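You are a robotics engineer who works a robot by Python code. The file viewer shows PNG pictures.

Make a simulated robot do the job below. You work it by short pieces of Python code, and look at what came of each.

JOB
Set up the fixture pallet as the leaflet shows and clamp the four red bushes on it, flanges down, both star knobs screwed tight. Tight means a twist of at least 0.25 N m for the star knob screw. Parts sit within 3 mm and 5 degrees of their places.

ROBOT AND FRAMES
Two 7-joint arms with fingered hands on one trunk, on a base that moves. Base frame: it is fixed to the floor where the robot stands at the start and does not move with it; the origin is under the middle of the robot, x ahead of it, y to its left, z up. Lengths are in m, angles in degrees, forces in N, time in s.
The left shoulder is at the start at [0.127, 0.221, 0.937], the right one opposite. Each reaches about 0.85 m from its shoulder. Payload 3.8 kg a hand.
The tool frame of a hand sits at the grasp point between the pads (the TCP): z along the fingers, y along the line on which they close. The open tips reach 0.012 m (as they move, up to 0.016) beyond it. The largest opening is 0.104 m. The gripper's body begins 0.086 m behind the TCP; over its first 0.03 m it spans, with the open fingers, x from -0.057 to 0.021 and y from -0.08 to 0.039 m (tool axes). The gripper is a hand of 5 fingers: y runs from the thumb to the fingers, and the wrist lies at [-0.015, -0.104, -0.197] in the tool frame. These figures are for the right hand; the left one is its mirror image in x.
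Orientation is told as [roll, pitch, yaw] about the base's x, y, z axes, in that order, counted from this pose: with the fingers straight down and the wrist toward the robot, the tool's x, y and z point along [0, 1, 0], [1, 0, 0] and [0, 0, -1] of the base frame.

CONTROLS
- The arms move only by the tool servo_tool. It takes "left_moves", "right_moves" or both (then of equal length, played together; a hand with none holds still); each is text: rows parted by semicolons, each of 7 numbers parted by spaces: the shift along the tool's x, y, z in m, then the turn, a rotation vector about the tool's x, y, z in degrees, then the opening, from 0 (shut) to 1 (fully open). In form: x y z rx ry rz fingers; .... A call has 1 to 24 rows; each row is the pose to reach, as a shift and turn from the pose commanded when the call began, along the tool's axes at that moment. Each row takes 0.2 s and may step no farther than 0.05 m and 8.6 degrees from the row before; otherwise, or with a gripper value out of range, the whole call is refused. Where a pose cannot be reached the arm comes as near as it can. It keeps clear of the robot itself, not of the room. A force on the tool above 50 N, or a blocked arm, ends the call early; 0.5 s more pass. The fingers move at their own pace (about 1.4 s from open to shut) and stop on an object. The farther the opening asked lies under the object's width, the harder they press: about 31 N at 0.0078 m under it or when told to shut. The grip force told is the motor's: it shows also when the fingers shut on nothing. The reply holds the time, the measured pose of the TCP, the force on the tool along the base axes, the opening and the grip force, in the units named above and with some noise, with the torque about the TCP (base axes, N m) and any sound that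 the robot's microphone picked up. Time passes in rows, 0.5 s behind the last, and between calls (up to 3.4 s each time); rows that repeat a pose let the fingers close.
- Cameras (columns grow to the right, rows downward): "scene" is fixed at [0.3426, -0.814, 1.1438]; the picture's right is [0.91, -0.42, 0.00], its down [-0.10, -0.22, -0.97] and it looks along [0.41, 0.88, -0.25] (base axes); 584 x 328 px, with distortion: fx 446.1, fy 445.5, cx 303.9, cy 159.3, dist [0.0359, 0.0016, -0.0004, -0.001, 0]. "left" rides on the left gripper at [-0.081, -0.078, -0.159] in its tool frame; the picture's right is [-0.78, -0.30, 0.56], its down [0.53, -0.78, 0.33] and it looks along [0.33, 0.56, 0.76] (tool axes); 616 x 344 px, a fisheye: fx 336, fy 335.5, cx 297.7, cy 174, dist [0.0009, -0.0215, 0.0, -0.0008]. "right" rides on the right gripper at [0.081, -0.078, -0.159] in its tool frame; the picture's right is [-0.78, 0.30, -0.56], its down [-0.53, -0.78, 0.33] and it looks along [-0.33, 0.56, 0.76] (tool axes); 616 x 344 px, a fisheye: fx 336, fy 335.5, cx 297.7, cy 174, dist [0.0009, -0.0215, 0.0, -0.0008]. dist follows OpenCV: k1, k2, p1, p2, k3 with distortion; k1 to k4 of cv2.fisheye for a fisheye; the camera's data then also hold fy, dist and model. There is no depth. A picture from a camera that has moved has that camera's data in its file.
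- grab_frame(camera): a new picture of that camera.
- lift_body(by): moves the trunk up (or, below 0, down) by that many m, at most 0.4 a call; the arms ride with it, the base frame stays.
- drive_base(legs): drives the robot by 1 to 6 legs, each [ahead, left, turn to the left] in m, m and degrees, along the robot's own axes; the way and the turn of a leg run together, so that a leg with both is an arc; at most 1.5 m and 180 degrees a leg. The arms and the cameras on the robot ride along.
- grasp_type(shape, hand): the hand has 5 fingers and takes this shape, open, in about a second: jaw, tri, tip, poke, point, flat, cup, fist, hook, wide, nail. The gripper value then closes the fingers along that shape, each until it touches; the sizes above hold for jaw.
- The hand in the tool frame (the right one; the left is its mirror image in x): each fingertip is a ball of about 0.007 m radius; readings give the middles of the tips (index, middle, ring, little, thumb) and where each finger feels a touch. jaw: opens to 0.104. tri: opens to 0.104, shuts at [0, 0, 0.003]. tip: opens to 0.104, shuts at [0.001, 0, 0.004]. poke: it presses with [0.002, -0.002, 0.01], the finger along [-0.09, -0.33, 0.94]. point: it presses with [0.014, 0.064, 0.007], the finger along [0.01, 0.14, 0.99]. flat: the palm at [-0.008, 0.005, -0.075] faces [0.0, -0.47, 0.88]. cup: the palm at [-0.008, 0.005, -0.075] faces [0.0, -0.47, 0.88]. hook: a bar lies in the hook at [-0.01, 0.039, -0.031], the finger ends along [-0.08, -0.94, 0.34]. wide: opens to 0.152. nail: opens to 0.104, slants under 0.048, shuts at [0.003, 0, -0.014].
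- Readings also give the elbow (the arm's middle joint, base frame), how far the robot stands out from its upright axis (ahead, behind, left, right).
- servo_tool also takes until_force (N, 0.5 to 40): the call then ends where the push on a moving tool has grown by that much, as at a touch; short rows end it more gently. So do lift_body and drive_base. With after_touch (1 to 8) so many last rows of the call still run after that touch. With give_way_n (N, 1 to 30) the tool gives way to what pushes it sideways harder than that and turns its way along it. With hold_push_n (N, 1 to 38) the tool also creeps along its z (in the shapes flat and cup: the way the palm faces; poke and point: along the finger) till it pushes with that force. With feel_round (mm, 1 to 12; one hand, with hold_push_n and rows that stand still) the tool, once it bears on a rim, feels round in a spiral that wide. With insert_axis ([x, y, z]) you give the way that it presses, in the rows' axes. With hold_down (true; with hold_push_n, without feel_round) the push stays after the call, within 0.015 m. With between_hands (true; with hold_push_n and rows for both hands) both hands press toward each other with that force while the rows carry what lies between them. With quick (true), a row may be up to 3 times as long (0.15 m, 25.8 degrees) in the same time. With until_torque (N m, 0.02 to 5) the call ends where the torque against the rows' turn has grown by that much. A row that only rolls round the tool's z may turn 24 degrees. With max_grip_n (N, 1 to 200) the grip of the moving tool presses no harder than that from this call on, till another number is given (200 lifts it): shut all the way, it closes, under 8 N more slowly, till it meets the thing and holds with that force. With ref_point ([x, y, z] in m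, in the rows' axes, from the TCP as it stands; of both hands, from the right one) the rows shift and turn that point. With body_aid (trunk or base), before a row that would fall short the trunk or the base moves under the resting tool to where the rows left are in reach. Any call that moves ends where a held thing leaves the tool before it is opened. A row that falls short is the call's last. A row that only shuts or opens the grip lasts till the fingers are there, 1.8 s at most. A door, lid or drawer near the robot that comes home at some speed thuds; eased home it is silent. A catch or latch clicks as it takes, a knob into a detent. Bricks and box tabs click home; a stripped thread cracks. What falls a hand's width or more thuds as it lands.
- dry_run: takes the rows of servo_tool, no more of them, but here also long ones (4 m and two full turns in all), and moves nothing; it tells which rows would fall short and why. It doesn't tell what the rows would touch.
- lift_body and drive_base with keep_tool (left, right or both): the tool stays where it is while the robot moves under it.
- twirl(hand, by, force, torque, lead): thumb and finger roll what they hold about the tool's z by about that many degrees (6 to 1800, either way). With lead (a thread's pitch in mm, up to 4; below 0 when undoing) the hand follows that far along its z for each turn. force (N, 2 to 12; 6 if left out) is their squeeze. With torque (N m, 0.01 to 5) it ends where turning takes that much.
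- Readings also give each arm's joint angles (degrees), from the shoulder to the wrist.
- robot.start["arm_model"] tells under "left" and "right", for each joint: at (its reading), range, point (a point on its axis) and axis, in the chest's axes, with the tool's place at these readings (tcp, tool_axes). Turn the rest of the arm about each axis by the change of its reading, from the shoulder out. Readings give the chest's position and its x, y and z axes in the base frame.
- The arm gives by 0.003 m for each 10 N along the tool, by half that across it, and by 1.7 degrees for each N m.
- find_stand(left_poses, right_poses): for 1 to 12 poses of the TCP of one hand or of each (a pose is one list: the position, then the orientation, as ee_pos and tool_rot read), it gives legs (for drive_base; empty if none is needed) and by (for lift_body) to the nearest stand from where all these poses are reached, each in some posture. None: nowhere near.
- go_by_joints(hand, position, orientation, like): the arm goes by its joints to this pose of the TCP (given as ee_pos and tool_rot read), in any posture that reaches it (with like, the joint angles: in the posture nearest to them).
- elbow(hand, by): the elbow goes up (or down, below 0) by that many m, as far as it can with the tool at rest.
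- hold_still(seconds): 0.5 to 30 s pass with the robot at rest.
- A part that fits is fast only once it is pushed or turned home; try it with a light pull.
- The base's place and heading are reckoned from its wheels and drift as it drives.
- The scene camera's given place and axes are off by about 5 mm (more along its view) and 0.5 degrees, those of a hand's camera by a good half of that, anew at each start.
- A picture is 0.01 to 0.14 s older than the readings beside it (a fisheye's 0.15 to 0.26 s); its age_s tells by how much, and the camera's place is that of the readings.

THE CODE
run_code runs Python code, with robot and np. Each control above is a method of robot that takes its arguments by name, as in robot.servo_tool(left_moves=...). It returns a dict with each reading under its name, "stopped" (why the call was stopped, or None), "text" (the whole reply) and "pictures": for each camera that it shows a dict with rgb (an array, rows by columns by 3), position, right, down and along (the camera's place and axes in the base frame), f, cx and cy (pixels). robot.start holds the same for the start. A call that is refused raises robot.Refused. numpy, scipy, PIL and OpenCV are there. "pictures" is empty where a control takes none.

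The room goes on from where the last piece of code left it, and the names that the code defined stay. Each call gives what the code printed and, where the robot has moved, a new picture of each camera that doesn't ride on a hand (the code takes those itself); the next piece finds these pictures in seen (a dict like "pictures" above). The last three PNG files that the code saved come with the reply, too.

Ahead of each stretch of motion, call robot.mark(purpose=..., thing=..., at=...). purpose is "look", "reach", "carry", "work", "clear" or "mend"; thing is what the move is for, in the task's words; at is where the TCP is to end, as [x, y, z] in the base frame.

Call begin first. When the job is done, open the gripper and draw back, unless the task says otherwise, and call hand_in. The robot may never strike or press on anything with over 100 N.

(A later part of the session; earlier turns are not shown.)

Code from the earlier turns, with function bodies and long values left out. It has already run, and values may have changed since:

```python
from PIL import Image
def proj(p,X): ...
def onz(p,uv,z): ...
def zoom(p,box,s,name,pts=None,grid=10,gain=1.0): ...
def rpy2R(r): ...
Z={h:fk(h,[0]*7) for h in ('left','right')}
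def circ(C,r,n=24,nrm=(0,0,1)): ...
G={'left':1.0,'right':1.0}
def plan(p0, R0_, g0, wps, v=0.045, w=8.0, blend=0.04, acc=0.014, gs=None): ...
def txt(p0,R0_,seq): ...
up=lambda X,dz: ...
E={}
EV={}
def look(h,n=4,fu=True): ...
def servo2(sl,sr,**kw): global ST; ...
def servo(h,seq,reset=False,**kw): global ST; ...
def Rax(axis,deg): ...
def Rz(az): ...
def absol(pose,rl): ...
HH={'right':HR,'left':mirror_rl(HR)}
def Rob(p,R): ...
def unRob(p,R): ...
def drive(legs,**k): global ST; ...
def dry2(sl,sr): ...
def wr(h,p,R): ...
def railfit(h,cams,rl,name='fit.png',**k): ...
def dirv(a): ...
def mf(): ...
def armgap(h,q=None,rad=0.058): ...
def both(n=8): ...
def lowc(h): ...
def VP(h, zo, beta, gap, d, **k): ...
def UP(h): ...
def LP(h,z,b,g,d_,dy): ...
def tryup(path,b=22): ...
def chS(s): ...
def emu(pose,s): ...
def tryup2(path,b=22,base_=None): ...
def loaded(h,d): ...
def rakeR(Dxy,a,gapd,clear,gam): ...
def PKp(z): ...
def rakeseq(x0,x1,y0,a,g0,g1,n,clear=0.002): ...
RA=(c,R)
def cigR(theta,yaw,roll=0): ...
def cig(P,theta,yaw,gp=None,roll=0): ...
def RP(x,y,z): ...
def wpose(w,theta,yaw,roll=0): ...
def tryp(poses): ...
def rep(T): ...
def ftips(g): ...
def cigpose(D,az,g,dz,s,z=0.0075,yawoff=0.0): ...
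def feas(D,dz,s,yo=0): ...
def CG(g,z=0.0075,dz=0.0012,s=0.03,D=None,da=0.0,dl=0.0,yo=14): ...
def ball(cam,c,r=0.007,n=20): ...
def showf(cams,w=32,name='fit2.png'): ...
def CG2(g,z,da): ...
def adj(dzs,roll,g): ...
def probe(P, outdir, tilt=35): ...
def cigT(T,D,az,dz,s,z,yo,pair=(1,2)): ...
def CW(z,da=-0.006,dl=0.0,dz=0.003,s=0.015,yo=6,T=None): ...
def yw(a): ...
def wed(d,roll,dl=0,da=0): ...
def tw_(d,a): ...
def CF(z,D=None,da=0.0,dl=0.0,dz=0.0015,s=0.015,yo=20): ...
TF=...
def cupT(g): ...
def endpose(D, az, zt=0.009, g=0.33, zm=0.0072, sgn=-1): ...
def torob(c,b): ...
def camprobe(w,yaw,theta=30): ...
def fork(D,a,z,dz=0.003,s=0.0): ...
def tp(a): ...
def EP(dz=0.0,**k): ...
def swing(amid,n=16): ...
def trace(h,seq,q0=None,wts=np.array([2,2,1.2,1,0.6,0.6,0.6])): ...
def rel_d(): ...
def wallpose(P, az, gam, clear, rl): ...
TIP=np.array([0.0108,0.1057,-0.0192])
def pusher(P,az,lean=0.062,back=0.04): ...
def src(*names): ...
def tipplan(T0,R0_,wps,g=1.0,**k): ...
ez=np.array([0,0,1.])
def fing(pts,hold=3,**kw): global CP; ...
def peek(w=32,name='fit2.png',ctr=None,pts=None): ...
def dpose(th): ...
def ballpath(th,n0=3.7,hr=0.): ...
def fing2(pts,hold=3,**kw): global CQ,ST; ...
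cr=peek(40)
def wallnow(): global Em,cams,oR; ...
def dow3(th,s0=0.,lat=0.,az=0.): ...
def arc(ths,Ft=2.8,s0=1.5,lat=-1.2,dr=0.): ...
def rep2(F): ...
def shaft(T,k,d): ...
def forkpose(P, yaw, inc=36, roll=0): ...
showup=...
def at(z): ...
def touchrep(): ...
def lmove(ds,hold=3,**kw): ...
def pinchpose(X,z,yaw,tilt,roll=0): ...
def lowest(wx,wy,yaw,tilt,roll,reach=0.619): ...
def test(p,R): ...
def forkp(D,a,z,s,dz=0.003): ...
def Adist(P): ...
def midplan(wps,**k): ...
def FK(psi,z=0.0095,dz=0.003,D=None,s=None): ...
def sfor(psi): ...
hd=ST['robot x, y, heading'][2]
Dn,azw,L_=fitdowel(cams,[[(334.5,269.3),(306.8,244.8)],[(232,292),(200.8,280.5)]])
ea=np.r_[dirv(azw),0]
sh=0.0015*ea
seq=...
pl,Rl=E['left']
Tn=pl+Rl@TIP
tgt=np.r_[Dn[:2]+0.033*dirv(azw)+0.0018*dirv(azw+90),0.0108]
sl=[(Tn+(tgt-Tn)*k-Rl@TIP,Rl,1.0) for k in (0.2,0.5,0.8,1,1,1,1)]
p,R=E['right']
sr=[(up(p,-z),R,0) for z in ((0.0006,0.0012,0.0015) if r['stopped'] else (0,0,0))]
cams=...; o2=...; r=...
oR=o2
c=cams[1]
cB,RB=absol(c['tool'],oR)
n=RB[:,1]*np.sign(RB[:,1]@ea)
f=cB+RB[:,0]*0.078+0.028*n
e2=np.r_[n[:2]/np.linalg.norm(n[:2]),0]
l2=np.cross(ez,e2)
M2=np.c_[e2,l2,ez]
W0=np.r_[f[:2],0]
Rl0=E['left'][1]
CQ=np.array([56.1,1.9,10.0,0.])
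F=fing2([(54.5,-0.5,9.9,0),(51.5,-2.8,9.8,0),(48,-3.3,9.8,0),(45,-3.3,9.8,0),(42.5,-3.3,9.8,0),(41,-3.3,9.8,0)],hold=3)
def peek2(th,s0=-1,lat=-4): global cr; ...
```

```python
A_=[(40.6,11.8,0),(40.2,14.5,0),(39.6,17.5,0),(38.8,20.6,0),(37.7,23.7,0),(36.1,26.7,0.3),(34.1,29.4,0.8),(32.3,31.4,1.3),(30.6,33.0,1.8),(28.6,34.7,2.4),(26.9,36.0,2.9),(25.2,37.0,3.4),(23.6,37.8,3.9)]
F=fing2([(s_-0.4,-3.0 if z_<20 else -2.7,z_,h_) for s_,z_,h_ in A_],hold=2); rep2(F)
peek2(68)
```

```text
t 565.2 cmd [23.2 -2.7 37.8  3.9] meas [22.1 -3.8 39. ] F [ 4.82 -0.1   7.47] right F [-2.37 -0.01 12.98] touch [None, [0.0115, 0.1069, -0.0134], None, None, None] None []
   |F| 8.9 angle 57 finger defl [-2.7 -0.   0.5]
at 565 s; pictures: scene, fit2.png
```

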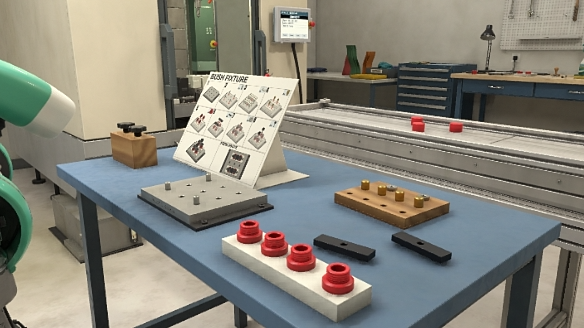

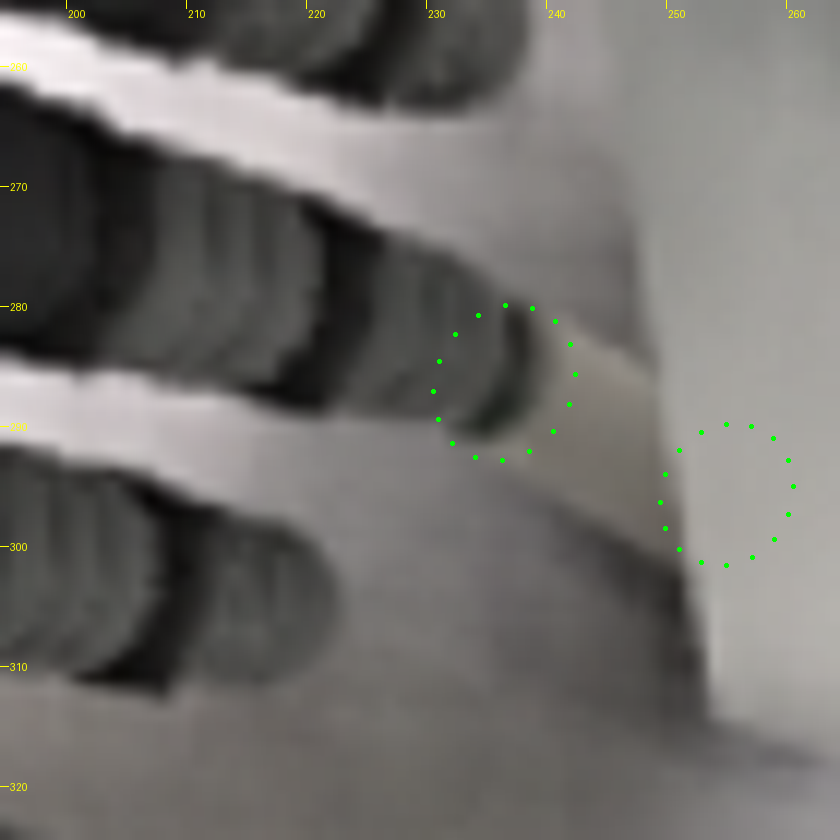

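```python
F=fing2([(21.5,-2.7,38.9,4.3),(19.1,-2.8,39.9,4.7),(16.7,-2.9,40.6,5),(14.6,-3.0,41.0,5),(13.2,-3.1,41.2,5)],hold=3); rep2(F)
peek2(90)
```

```text
t 567.2 cmd [13.2 -3.1 41.2  5. ] meas [13.2 -4.6 43.1] F [0.86 0.33 5.71] right F [-1.81 -0.23 12.32] touch [None, [0.0117, 0.1106, -0.0183], None, None, None] None []
   |F| 5.8 angle 81 finger defl [ 2.5 -1.  -0.6]
at 567 s; pictures: scene, fit2.png
```

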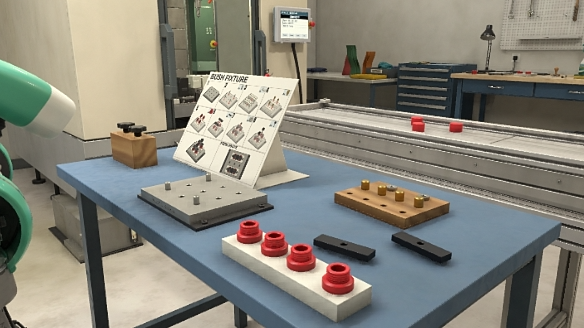

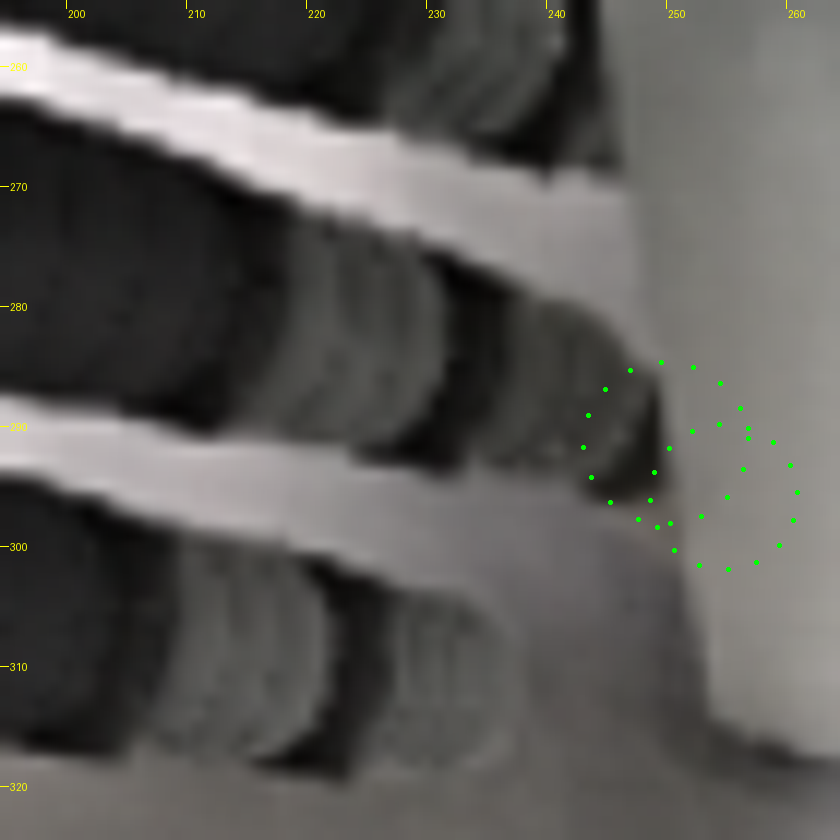

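```python
F=fing2([(13.2,-3.1,42,5),(13.2,-3.1,42.8,5),(13.2,-3.1,43.8,5),(13.3,-3.1,45.2,5),(13.6,-3.1,47.5,5),(15,-3.1,51,5),(20,-3.1,55,5),(28,-3.1,59,5)],hold=0)
Du=W0+M2@np.array([0.005,-0.004,0])
p,R=E['right']
sr=[(p-e2*a+ez*z,R,0) for a,z in ((0.001,0.0005),(0.0025,0.0015),(0.0045,0.003),(0.008,0.005),(0.013,0.009),(0.019,0.016),(0.024,0.025),(0.027,0.033),(0.028,0.038))]
pp,Rp=lowest(0.207,0.273,45,23,-3,0.6192); print(pp)
pi_,Ri=Rob(np.array([0.315,0.215,0.125]),Rp)
sl=plan(*E['left'],1.0,[(pi_,Ri,1.0)],v=0.03,w=7.5,acc=0.01)
for (q,m),s in zip(trace('left',sl),sl):
    p_,R_=unRob(*s[:2]); print(q.round(0),round(m,1),(p_+R_@TF[1]).round(3),(p_+R_@TF[4]).round(3),wr('left',p_,R_)[0].round(3))
print(unRob(Du,np.eye(3))[0]); ok=dry2(sl,sr)
```

```text
t 570.1 cmd [28.  -3.1 59.   5. ] meas [24.2 -1.8 58.5] F [-0.17  0.39 -0.3 ] right F [-0.52  0.32 11.  ] touch None None []
[ 0.2394  0.2677 -0.7376]
[ 16.  11. -25.  59.  54. -27.  81.] 33.8 [0.345 0.124 0.06 ] [0.387 0.138 0.124] [0.29  0.193 0.322]
[ 16.  12. -24.  60.  49. -28.  82.] 34.6 [0.346 0.139 0.062] [0.389 0.148 0.126] [0.293 0.198 0.326]
[ 15.  13. -24.  63.  41. -30.  84.] 35.6 [0.35  0.162 0.065] [0.391 0.162 0.13 ] [0.297 0.204 0.332]
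[ 15.  13. -23.  65.  34. -32.  85.] 36.5 [0.353 0.183 0.068] [0.393 0.174 0.133] [0.299 0.209 0.337]
[ 14.  14. -23.  66.  27. -34.  85.] 37.2 [0.357 0.203 0.072] [0.395 0.185 0.137] [0.301 0.212 0.341]
[ 14.  15. -23.  67.  21. -36.  84.] 37.7 [0.361 0.222 0.076] [0.396 0.196 0.14 ] [0.301 0.215 0.345]
[ 13.  15. -23.  68.  15. -37.  83.] 38.1 [0.366 0.24  0.081] [0.397 0.205 0.143] [0.3   0.217 0.347]
[ 12.  15. -22.  69.   9. -38.  82.] 38.4 [0.37  0.256 0.086] [0.397 0.214 0.145] [0.298 0.218 0.349]
[ 12.  16. -22.  70.   3. -38.  81.] 38.5 [0.374 0.271 0.091] [0.396 0.222 0.147] [0.294 0.219 0.349]
[ 11.  16. -22.  70.  -4. -38.  80.] 38.6 [0.378 0.284 0.096] [0.395 0.229 0.148] [0.289 0.22  0.348]
[ 11.  16. -22.  70.  -8. -38.  80.] 38.7 [0.381 0.292 0.099] [0.394 0.234 0.148] [0.285 0.22  0.347]
[ 11.  16. -22.  70. -10. -38.  80.] 38.7 [0.382 0.296 0.101] [0.393 0.236 0.149] [0.283 0.22  0.346]
[0.3497 0.0972 0.    ]
every row is in reach
at 570 s; pictures: scene
```

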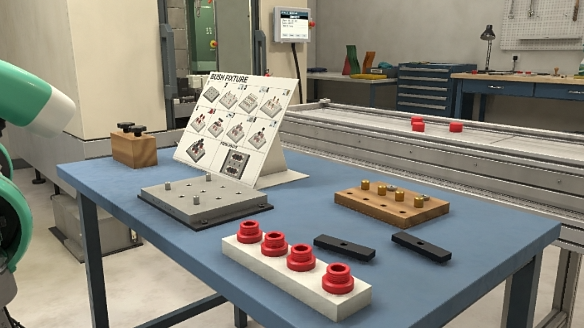

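```python
SHL=np.array([0.1556,0.2203,0.8693])
def lowest(wx,wy,yaw,tilt,roll,reach=0.619):
    R=Rz(yaw)@Rax([1,0,0],roll)@rpy2R([0,tilt,0]); w0,_=wr('left',np.zeros(3),R)
    wz=SHL[2]-np.sqrt(reach**2-(wx-SHL[0])**2-(wy-SHL[1])**2); return np.array([wx,wy,wz])-w0,R
pp,Rp=lowest(0.207,0.273,45,23,-3,0.6192); print(pp)
pi_,Ri=Rob(np.array([0.32,0.25,0.115]),Rp)
sl=plan(*E['left'],1.0,[(pi_,Ri,1.0)],v=0.03,w=7.5,acc=0.01)
if dry2(sl,sr):
    robot.mark(purpose="mend",thing="dropped steel dowel",at=[float(x) for x in pi_])
    r=servo2(sl,sr)
    r=robot.grasp_type(shape='tri',hand='left'); ST=r; G['left']=1.0; print(r['left_fingertips'])
    cams=both(8); showup(cams,Du)
    Image.fromarray(np.hstack([cams[0]['rgb'],cams[1]['rgb']]).astype(np.uint8)).resize((1848,516)).save('both.png')
```

```text
[0.2394 0.2677 0.0332]
every row is in reach
t 573.0 left [0.2352 0.4612 0.1152] [-3.3, 23.1, 53.6] F [-0.4, 0.4, 0.0] T [-0.04, -0.02, 0.04] gap 0.0 grip 0.1 q [15.4, 23.5, -30.8, 65.4, -3.6, -34.9, 85.1] stopped: None
    left joints allow a turn about the tool's z of: [80.0, -80.0]
    right joints allow a turn about the tool's z of: [10.0, 0.0]
t 573.0 right [0.3395 0.2702 0.1807] [32.5, 7.8, 22.8] F [-0.4, -0.2, -2.8] T [0.02, -0.04, 0.01] gap 0.0132 grip 28.0 q [53.4, 18.4, -96.4, 59.9, 136.3, 13.6, -37.3] stopped: None
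    right_touch: [[0.0094, 0.0097, 0.0031], [-0.0119, 0.0099, 0.0034], -, -, [-0.0041, -0.0175, 0.004]]
    left joints allow a turn about the tool's z of: [80.0, -80.0]
    right joints allow a turn about the tool's z of: [10.0, 0.0]
[[-0.0092, 0.0592, 0.0024], [0.009, 0.0612, 0.0041], [0.0241, -0.0066, -0.0512], [0.0381, -0.0089, -0.0555], [-0.0063, -0.0536, 0.004]]
at 574 s; pictures: scene, fit2.png, both.png
```

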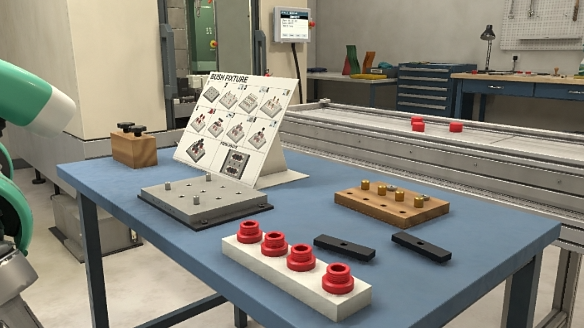

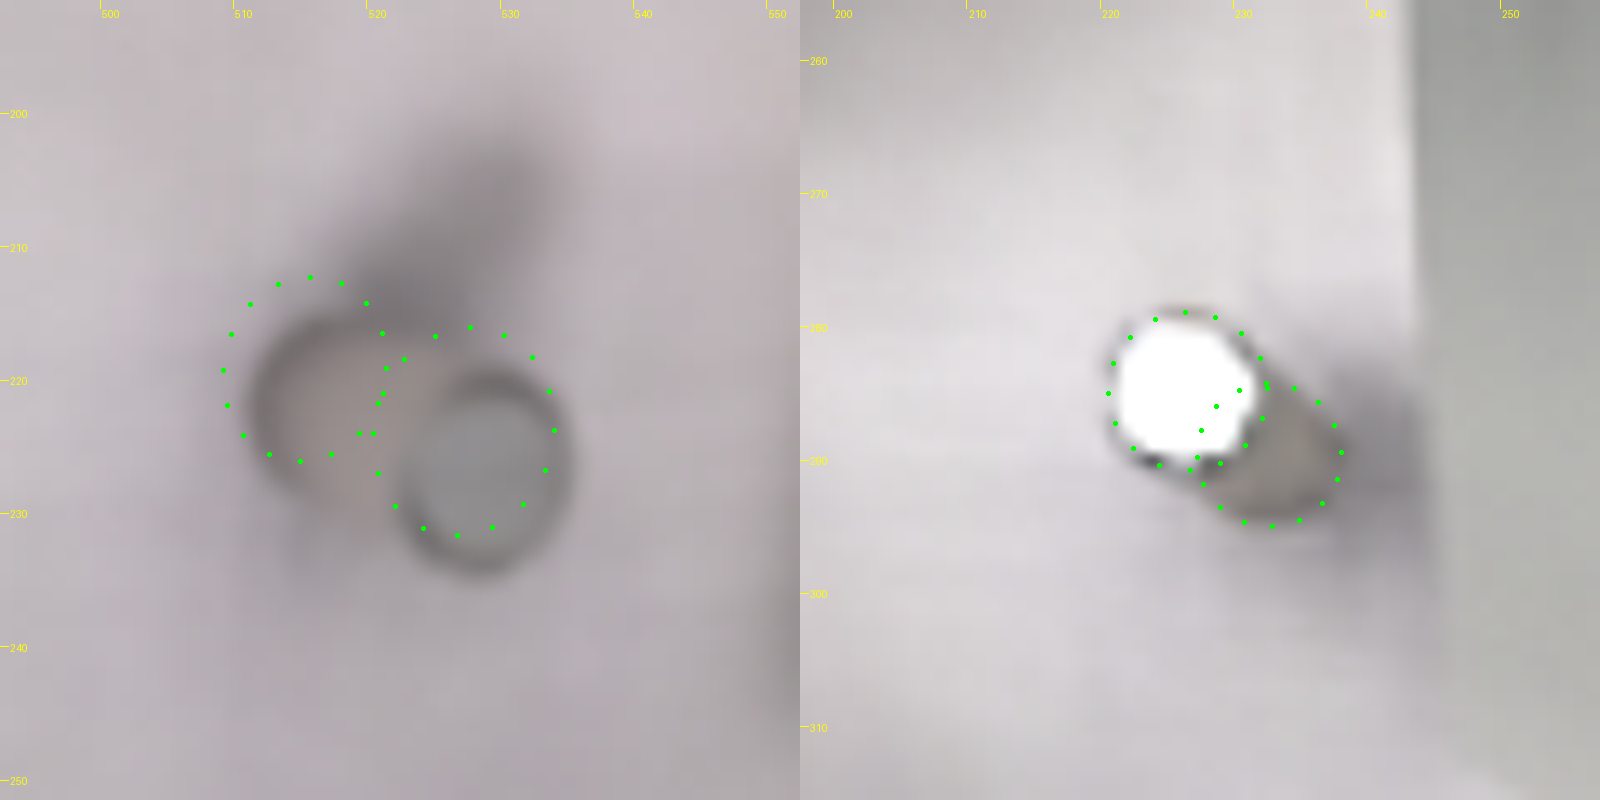

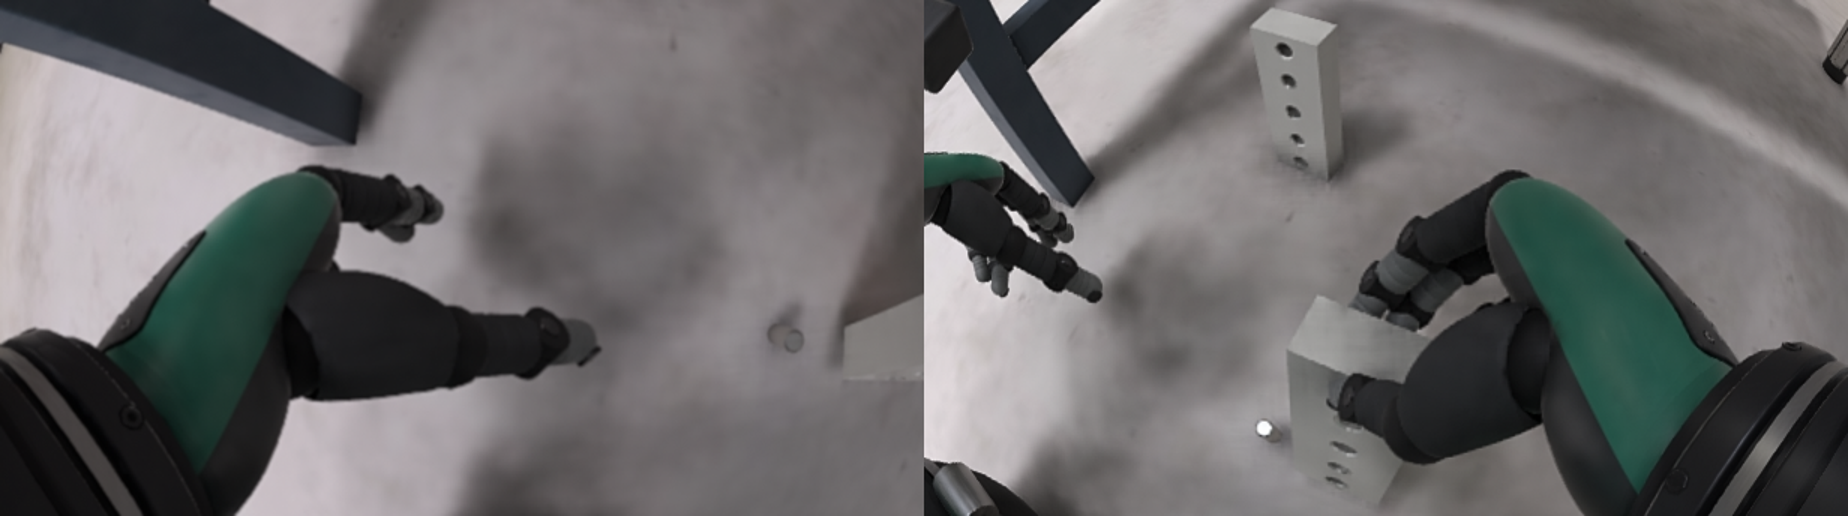

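```python
c=cams[1]; cr_=torob(c,ST['robot x, y, heading']); print(cr_['position'])
for P in ((0.217,0.217,0.12),(0.245,0.19,0.12),(0.245,0.1,0.2),(0.2394,0.2677,0.0),(0.217,0.217,0.0),(0.17,0.25,0.0),(0.26,0.15,0)):
    print(P,proj(cr_,np.array(P))[0].round(0))
for px in ((0,303),(20,304),(45,316),(63,335)):
    print(px,[onz(cr_,px,z)[0].round(3) for z in (0.1,0.2,0.25)])
zoom(c,(0,224,200,344),7,'both.png',gain=1.3,grid=20)
print(Z.keys(), [k for k in robot.start.keys()])
```

```text
[0.3422 0.0172 0.366 ]
(0.217, 0.217, 0.12) [ 31. 306.]
(0.245, 0.19, 0.12) [ 60. 303.]
(0.245, 0.1, 0.2) [ 73. 381.]
(0.2394, 0.2677, 0.0) [ 78. 281.]
(0.217, 0.217, 0.0) [ 95. 320.]
(0.17, 0.25, 0.0) [ 62. 331.]
(0.26, 0.15, 0) [153. 328.]
(0, 303) [array([0.173, 0.275, 0.1  ]), array([0.237, 0.178, 0.2  ]), array([0.269, 0.13 , 0.25 ])]
(20, 304) [array([0.197, 0.248, 0.1  ]), array([0.252, 0.161, 0.2  ]), array([0.279, 0.118, 0.25 ])]
(45, 316) [array([0.213, 0.212, 0.1  ]), array([0.262, 0.138, 0.2  ]), array([0.286, 0.102, 0.25 ])]
(63, 335) [array([0.215, 0.183, 0.1  ]), array([0.263, 0.121, 0.2  ]), array([0.287, 0.089, 0.25 ])]
dict_keys(['left', 'right']) ['stopped', 'text', 'time_s', 'left_ee_pos', 'left_tool_rot', 'left_force', 'left_ft_torque', 'left_finger_gap', 'left_gripper_force', 'left_shape', 'left_fingertips', 'left_joint angles', 'left_elbow', 'right_ee_pos', 'right_tool_rot', 'right_force', 'right_ft_torque', 'right_finger_gap', 'right_gripper_force', 'right_shape', 'right_fingertips', 'right_joint angles', 'right_elbow', 'trunk travel left (down, up)', 'robot x, y, heading', 'stands out', 'chest position', 'chest axes', 'pictures', 'arm_model']
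at 574 s; pictures: both.png
```

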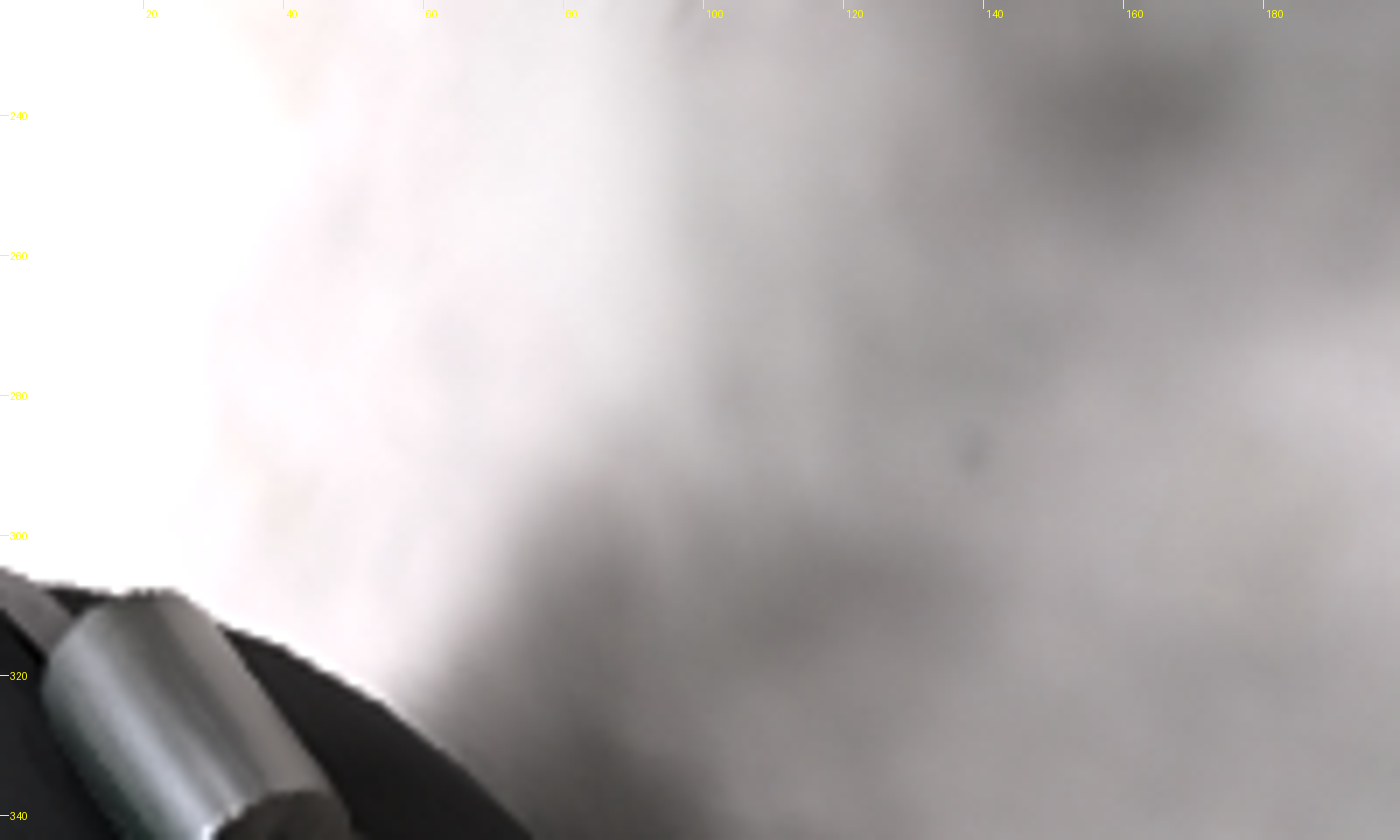

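```python
a=onz(cams[0],(529,226.8),0.0368)[0]; b=onz(cams[1],(226.2,284.5),0.0368)[0]; print(a,b,Du)
Du=np.r_[((a+b)/2)[:2],0]
PIN=np.array([0,0.002,0.004])
ph,Rh=Rob(up(pp,0.042),Rp)
p,R=E['left']
sl=plan(p,R,1.0,[(p+(ph-p)*0.35,Rh,0.4),(ph,Rh,0.33)],v=0.02,acc=0.006)
for (q,m),s in zip(trace('left',sl),sl): print(q.round(0),round(m,1),unRob(*s[:2])[0].round(3),round(s[2],2))
d=robot.dry_run(left_moves=txt(p,R,sl+[(up(ph,-z),Rh,0.33) for z in (0.02,0.035,0.043)]))['text'].split('\n')[0]; print(d)
print(unRob(*RA)[0])
```

```text
[0.2889 0.3124 0.0368] [0.2903 0.3151 0.0368] [0.2903 0.3147 0.    ]
[ 15.  23. -31.  65.  -5. -34.  86.] 46.4 [0.314 0.249 0.112] 0.89
[ 14.  23. -31.  64.  -6. -33.  88.] 46.3 [0.304 0.251 0.107] 0.66
[ 14.  23. -32.  62.  -8. -31.  90.] 46.0 [0.288 0.255 0.099] 0.4
[ 13.  23. -32.  59. -10. -28.  92.] 45.7 [0.271 0.26  0.091] 0.37
[ 12.  22. -32.  57. -13. -25.  95.] 45.2 [0.255 0.264 0.083] 0.35
[ 12.  22. -33.  55. -15. -24.  98.] 44.9 [0.245 0.266 0.078] 0.34
[ 12.  22. -33.  54. -17. -23.  99.] 44.7 [0.239 0.268 0.075] 0.33
every row is in reach
[0.5695 0.2083 0.0768]
at 574 s; pictures: scene
```

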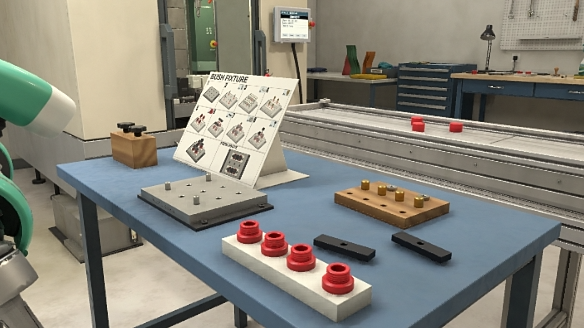

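```python
sl=[(p_,R_,0.33) for p_,R_,g_ in sl]
robot.mark(purpose="mend",thing="dropped steel dowel",at=[float(x) for x in ph])
r=servo('left',sl,max_grip_n=10)
tq=(pp+Rp@PIN)[:2]; dr=unRob(Du,np.eye(3))[0]; leg=[float(dr[0]-tq[0]),float(dr[1]-tq[1]),0.]; print(leg)
robot.mark(purpose="mend",thing="dropped steel dowel",at=[float(x) for x in up(Du,0.075)])
r=drive([leg]); r=robot.hold_still(seconds=0.5); ST=r
cams=both(10); showup(cams,Du,w=45,fing=True)
print(unRob(Du,np.eye(3))[0], unRob(E['left'][0]+E['left'][1]@PIN,np.eye(3))[0], r['left_fingertips'],r['left_finger_gap'])
Image.fromarray(np.hstack([cams[0]['rgb'],cams[1]['rgb']]).astype(np.uint8)).resize((1848,516)).save('both.png')
```

```text
t 575.8 left [0.1518 0.4655 0.0729] [-3.3, 22.7, 54.2] F [0.7, -0.1, -0.2] T [0.01, 0.0, 0.0] gap 0.0326 grip 0.1 q [11.3, 20.0, -28.7, 53.3, -17.3, -21.9, 95.8] stopped: None
    left joints allow a turn about the tool's z of: [50.0, -70.0]
    meas-aim mm [ 0.   2.3 -2.3] deg [ 0.19 -0.19  0.39] meas-chain [ 0.   2.3 -2.3]
[0.10910070176468914, -0.17127596837900286, 0.0]
t 577.7 [0.1009, 0.0104, 9.8] [ 0.0995 -0.0199  0.    ] None F [-0.6, 0.6, -0.1] [-0.4, -1.1, -2.9] out [0.452, 0.347, 0.378, 0.357]
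[0.2379 0.2664 0.    ] [0.2379 0.2693 0.0697] [[-0.0096, 0.0234, 0.0041], [0.0095, 0.0255, 0.0033], [0.0256, -0.0067, -0.0558], [0.0376, -0.0081, -0.0605], [0.0002, -0.0254, 0.0034]] 0.0326
at 578 s; pictures: scene, fit2.png, both.png
```

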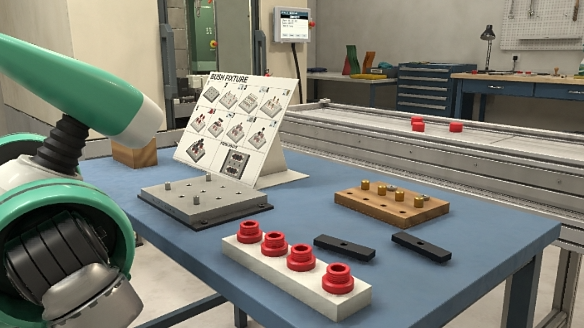

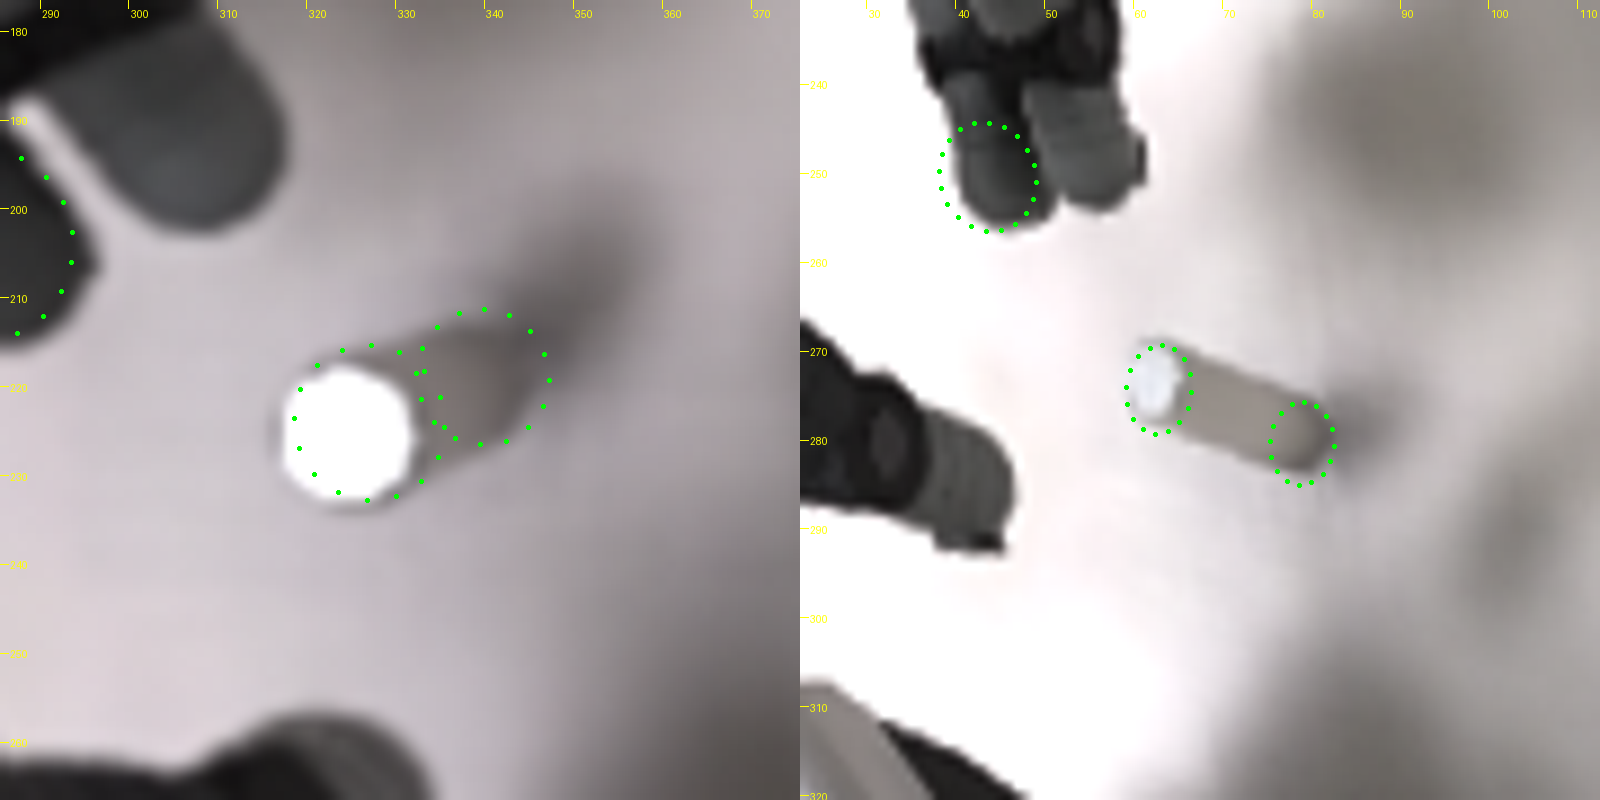

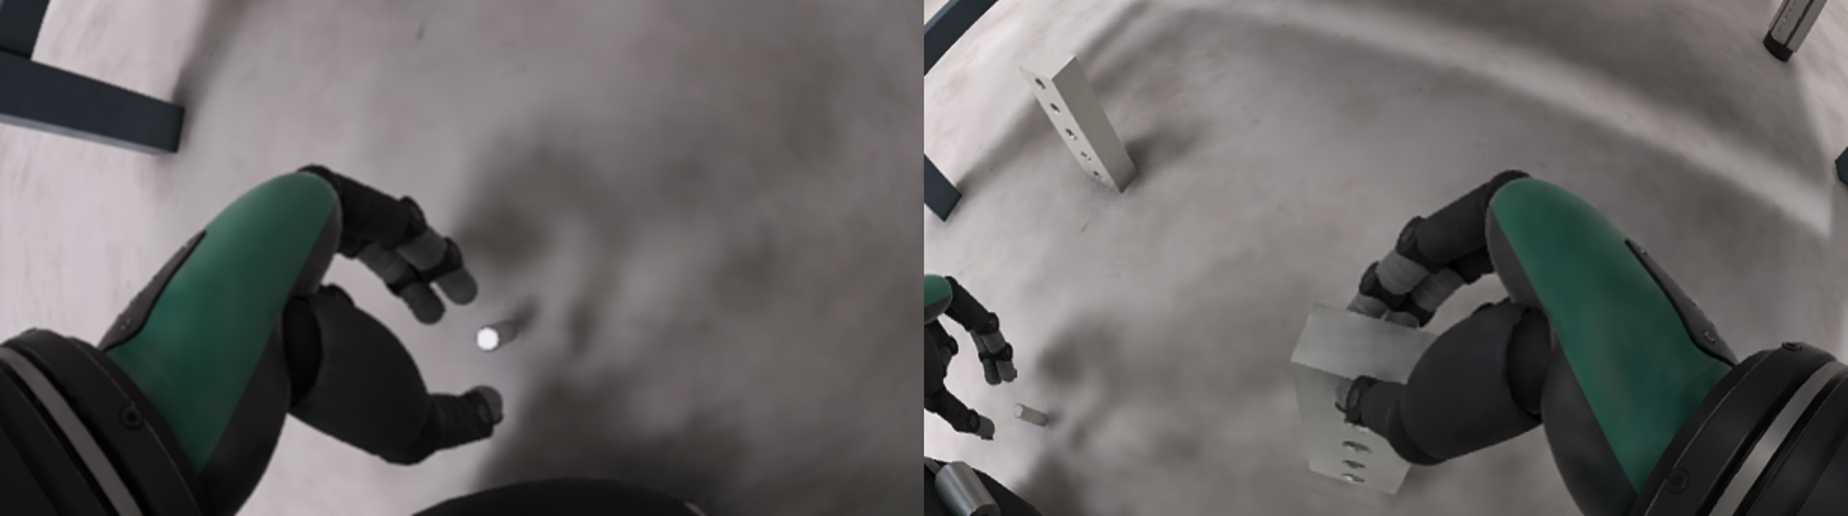

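```python
a=onz(cams[0],(324.7,225.8),0.0368)[0]; print(a,Du); Du=np.r_[a[:2],0]
p,R=E['left']; Rg=Rob(pp,Rp)[1]
def at(z): q=np.r_[Du[:2],0]-Rg@PIN; q[2]=z; return (q,Rg,0.33)
zf=0.0330
print(wr('left',*unRob(*at(zf)[:2])))
seq=[(p+(at(0.064)[0]-p)*k,Rg,0.33) for k in (0.4,1)]+[at(z) for z in (0.055,0.047,0.041,0.037,0.0345,zf,zf,zf,zf)]
d=robot.dry_run(left_moves=txt(p,R,seq))['text'].split('\n')[0]; print(d)
if 'every row' in d:
    robot.mark(purpose="mend",thing="dropped steel dowel",at=[float(x) for x in seq[-1][0]])
    r=servo('left',seq,until_force=5); print(mf()[0],r['left_fingertips'])
    Es=dict(E); cams=both(10); Em=dict(E); E.update(Es)
    T=Em['left'][0]+np.array(ST['left_fingertips'])@Em['left'][1].T; fx=np.r_[dirv(9.8+45),0]; MF=np.c_[fx,np.cross(ez,fx),ez]
    print(((T[[0,1,4]]-Du)@MF*1000).round(1))
    cv_=Image.new('RGB',(1600,800))
    for i,c in enumerate(cams):
        u_=proj(c,up(Du,0.028))[0].astype(int); w=(48,32)[i]
        pts=np.vstack([proj(c,np.vstack([circ(up(Du,z),0.006,16,ez) for z in (0.001,0.0365)]))]+[ball(c,t) for t in T[[0,1,4]]])
        cv_.paste(zoom(c,(u_[0]-w,u_[1]-w,u_[0]+w,u_[1]+w),400/w,'fit2.png',gain=1.2,pts=pts),(800*i,0))
    cv_.save('fit2.png')
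```

```text
[0.2879 0.3147 0.0368] [0.2896 0.3138 0.    ]
(array([0.2037, 0.2728, 0.2543]), np.float64(0.6190566071034632))
every row is in reach
t 581.7 left [0.2883 0.3152 0.0338] [-3.1, 22.9, 53.8] F [0.3, -0.1, -0.6] T [-0.03, 0.01, 0.01] gap 0.0326 grip 0.1 q [25.3, 6.7, -11.0, 19.9, -55.0, -5.7, 111.8] stopped: None
    left_mean force: [-0.15, -0.04, -0.03]
    left joints allow a turn about the tool's z of: [0.0, -20.0]
    meas-aim mm [0.8 0.6 0.8] deg [0.14 0.08 0.21] meas-chain [0.8 0.6 0.8]
[-0.15 -0.04 -0.03] [[-0.0096, 0.0234, 0.0041], [0.0095, 0.0255, 0.0033], [0.0256, -0.0067, -0.0558], [0.0376, -0.0081, -0.0605], [0.0002, -0.0254, 0.0034]]
[[ 19.4 -11.5  21.7]
 [ 21.6   7.6  20.7]
 [-25.4  -0.8  40.8]]
at 582 s; pictures: scene, fit2.png
```

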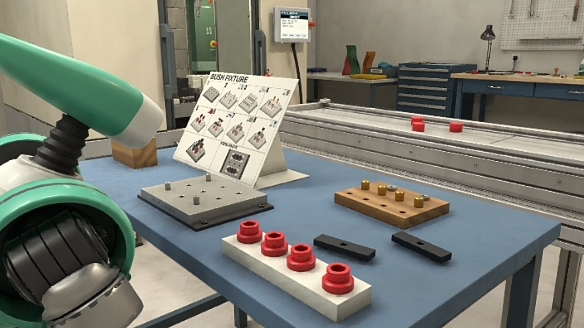

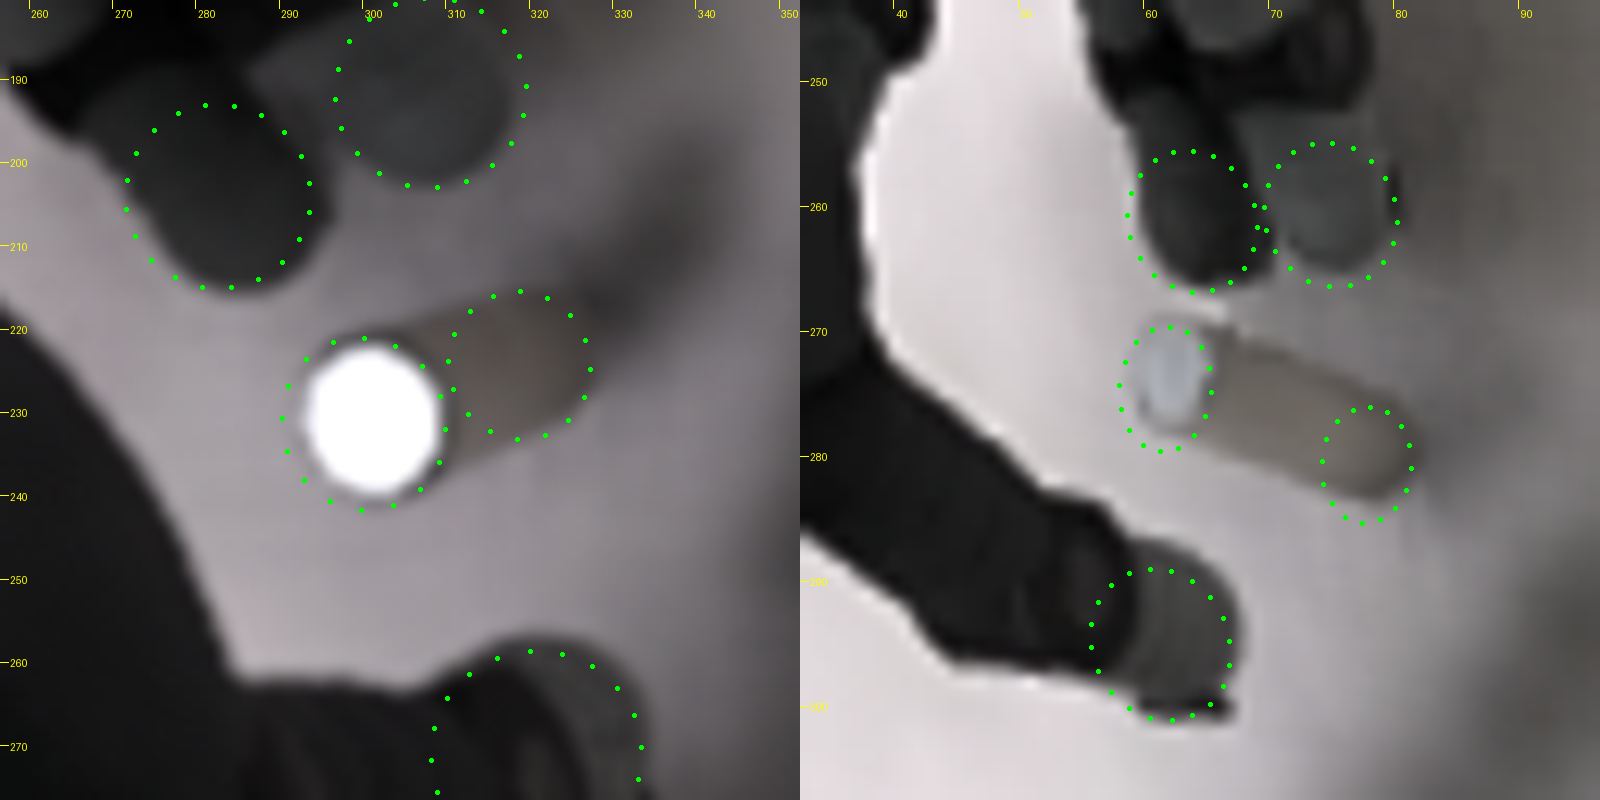

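```python
p,R=E['left']; q=p+MF@np.array([0,0.0008,-0.0008])
print(wr('left',*unRob(q,R)))
robot.mark(purpose="mend",thing="dropped steel dowel",at=[float(x) for x in q])
r=servo('left',[(q,R,0.33),(q,R,0.0)]+[(q,R,0.0)]*5,max_grip_n=7); print(mf()[0],r['left_fingertips'],r.get('left_touch'))
def showgrip():
    global cams,Em
    Es=dict(E); cams=both(8); Em=dict(E); E.update(Es)
    cv_=Image.new('RGB',(1600,800))
    for i,c in enumerate(cams):
        u_=proj(c,Em['left'][0]+Em['left'][1]@np.array([0,0,0.012]))[0].astype(int); w=(48,32)[i]
        cv_.paste(zoom(c,(u_[0]-w,u_[1]-w,u_[0]+w,u_[1]+w),400/w,'fit2.png',gain=1.2),(800*i,0))
    cv_.save('fit2.png')
showgrip()
```

```text
(array([0.2035, 0.2733, 0.2538]), np.float64(0.6195503327913717))
t 584.6 left [0.2874 0.3141 0.0339] [-3.1, 22.9, 53.8] F [0.1, 0.5, -0.1] T [0.01, -0.01, 0.01] gap 0.0067 grip 7.0 q [25.4, 6.6, -10.4, 19.6, -56.3, -5.5, 112.6] stopped: None
    left_mean force: [-0.03, -0.17, 0.06]
    left_touch: [[-0.005, 0.0069, 0.0039], [0.0038, 0.0064, 0.0048], -, -, [-0.0001, -0.003, 0.0023]]
    left joints allow a turn about the tool's z of: [0.0, -20.0]
    meas-aim mm [ 0.2 -1.2  1.4] deg [0.09 0.05 0.13] meas-chain [ 0.5 -1.   1.7]
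[-0.03 -0.17  0.06] [[-0.0086, 0.0097, 0.0041], [0.0081, 0.0084, 0.0025], [0.0249, -0.0053, -0.0647], [0.0376, -0.0064, -0.0699], [0.0, -0.0093, 0.0008]] [[-0.005, 0.0069, 0.0039], [0.0038, 0.0064, 0.0048], None, None, [-0.0001, -0.003, 0.0023]]
at 585 s; pictures: scene, fit2.png
```

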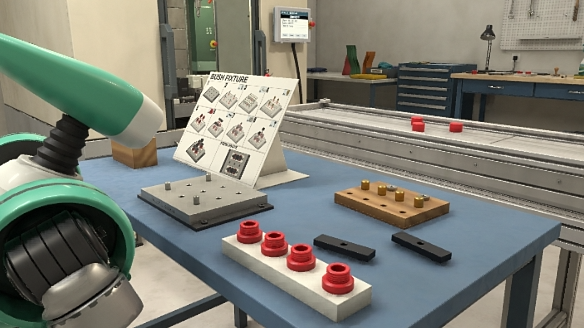

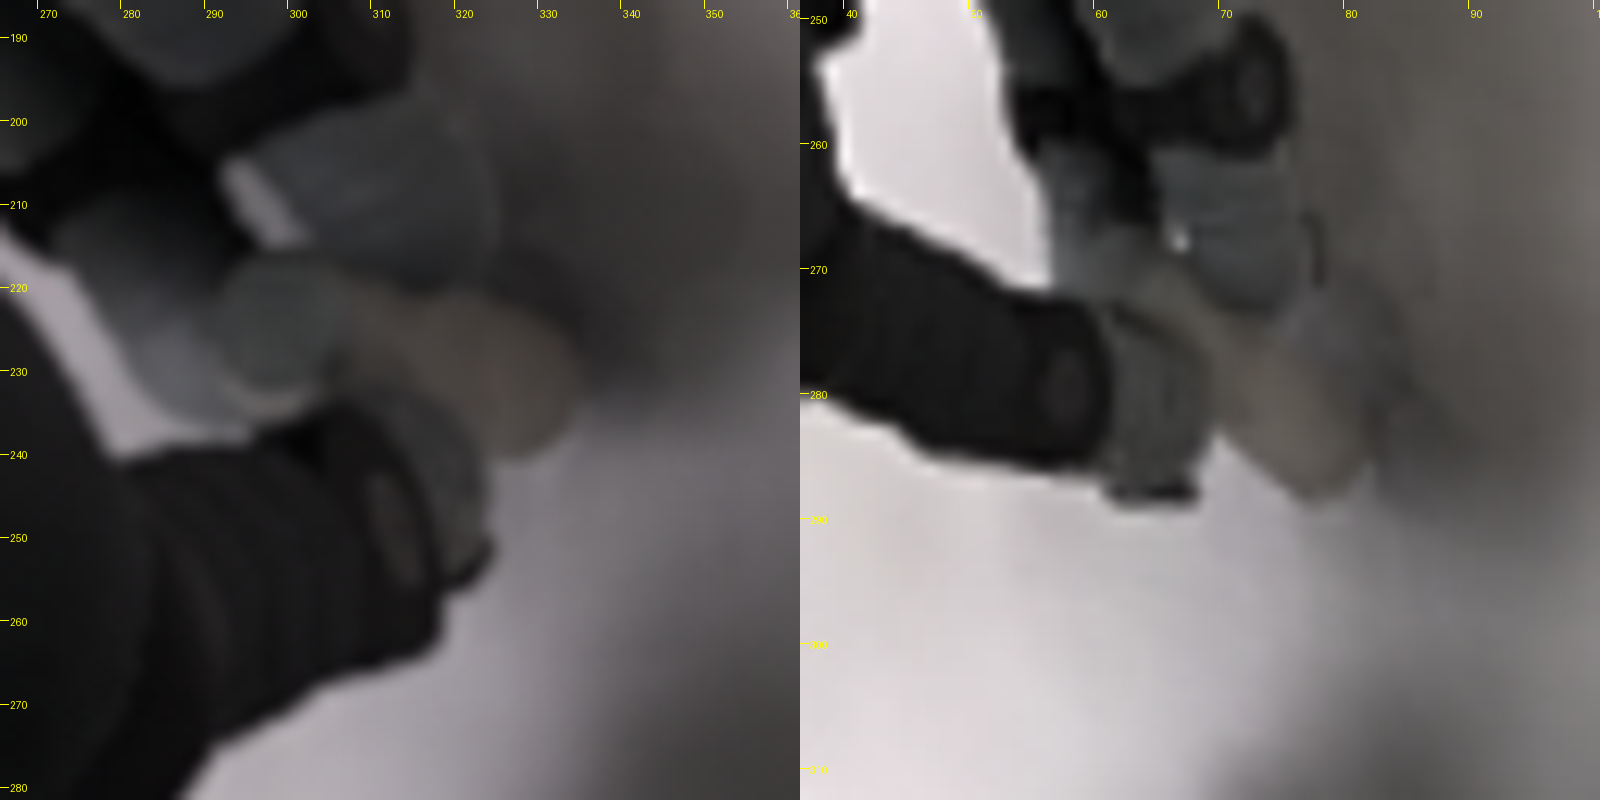

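```python
p,R=E['left']; q=RP(0.30,0.28,0.16)
seq=[(up(p,z),R,0) for z in (0.002,0.006,0.013)]
seq=seq+plan(seq[-1][0],R,0,[(up(p,0.05)+0.008*fx,R,0),(q,R,0)],v=0.025,acc=0.01,blend=0.03)
d=robot.dry_run(left_moves=txt(p,R,seq))['text'].split('\n')[0]; print(d)
if 'every row' in d:
    robot.mark(purpose="mend",thing="dropped steel dowel",at=[float(x) for x in q])
    r=servo('left',seq+[seq[-1]],max_grip_n=9); print(r['left_fingertips'])
    showgrip()
```

```text
every row is in reach
t 587.0 left [0.3496 0.3383 0.1599] [-3.1, 22.9, 53.8] F [0.5, -0.1, -0.5] T [0.01, -0.03, 0.0] gap 0.0038 grip 9.5 q [7.4, 34.1, -30.2, 81.7, 0.6, -40.0, 87.6] stopped: None
    left_touch: [[-0.0062, 0.0065, 0.0047], [0.0038, 0.0059, 0.0055], -, -, [0.0001, -0.003, 0.0022]]
    left joints allow a turn about the tool's z of: [110.0, -120.0]
    meas-aim mm [ 1.1  0.5 -0.1] deg [0.06 0.04 0.1 ] meas-chain [1.5 0.4 0.5]
[[-0.0086, 0.0097, 0.0041], [0.0092, 0.008, 0.0026], [0.0257, -0.0047, -0.0663], [0.0376, -0.0064, -0.0699], [-0.0006, -0.0073, 0.0031]]
at 587 s; pictures: scene, fit2.png
```

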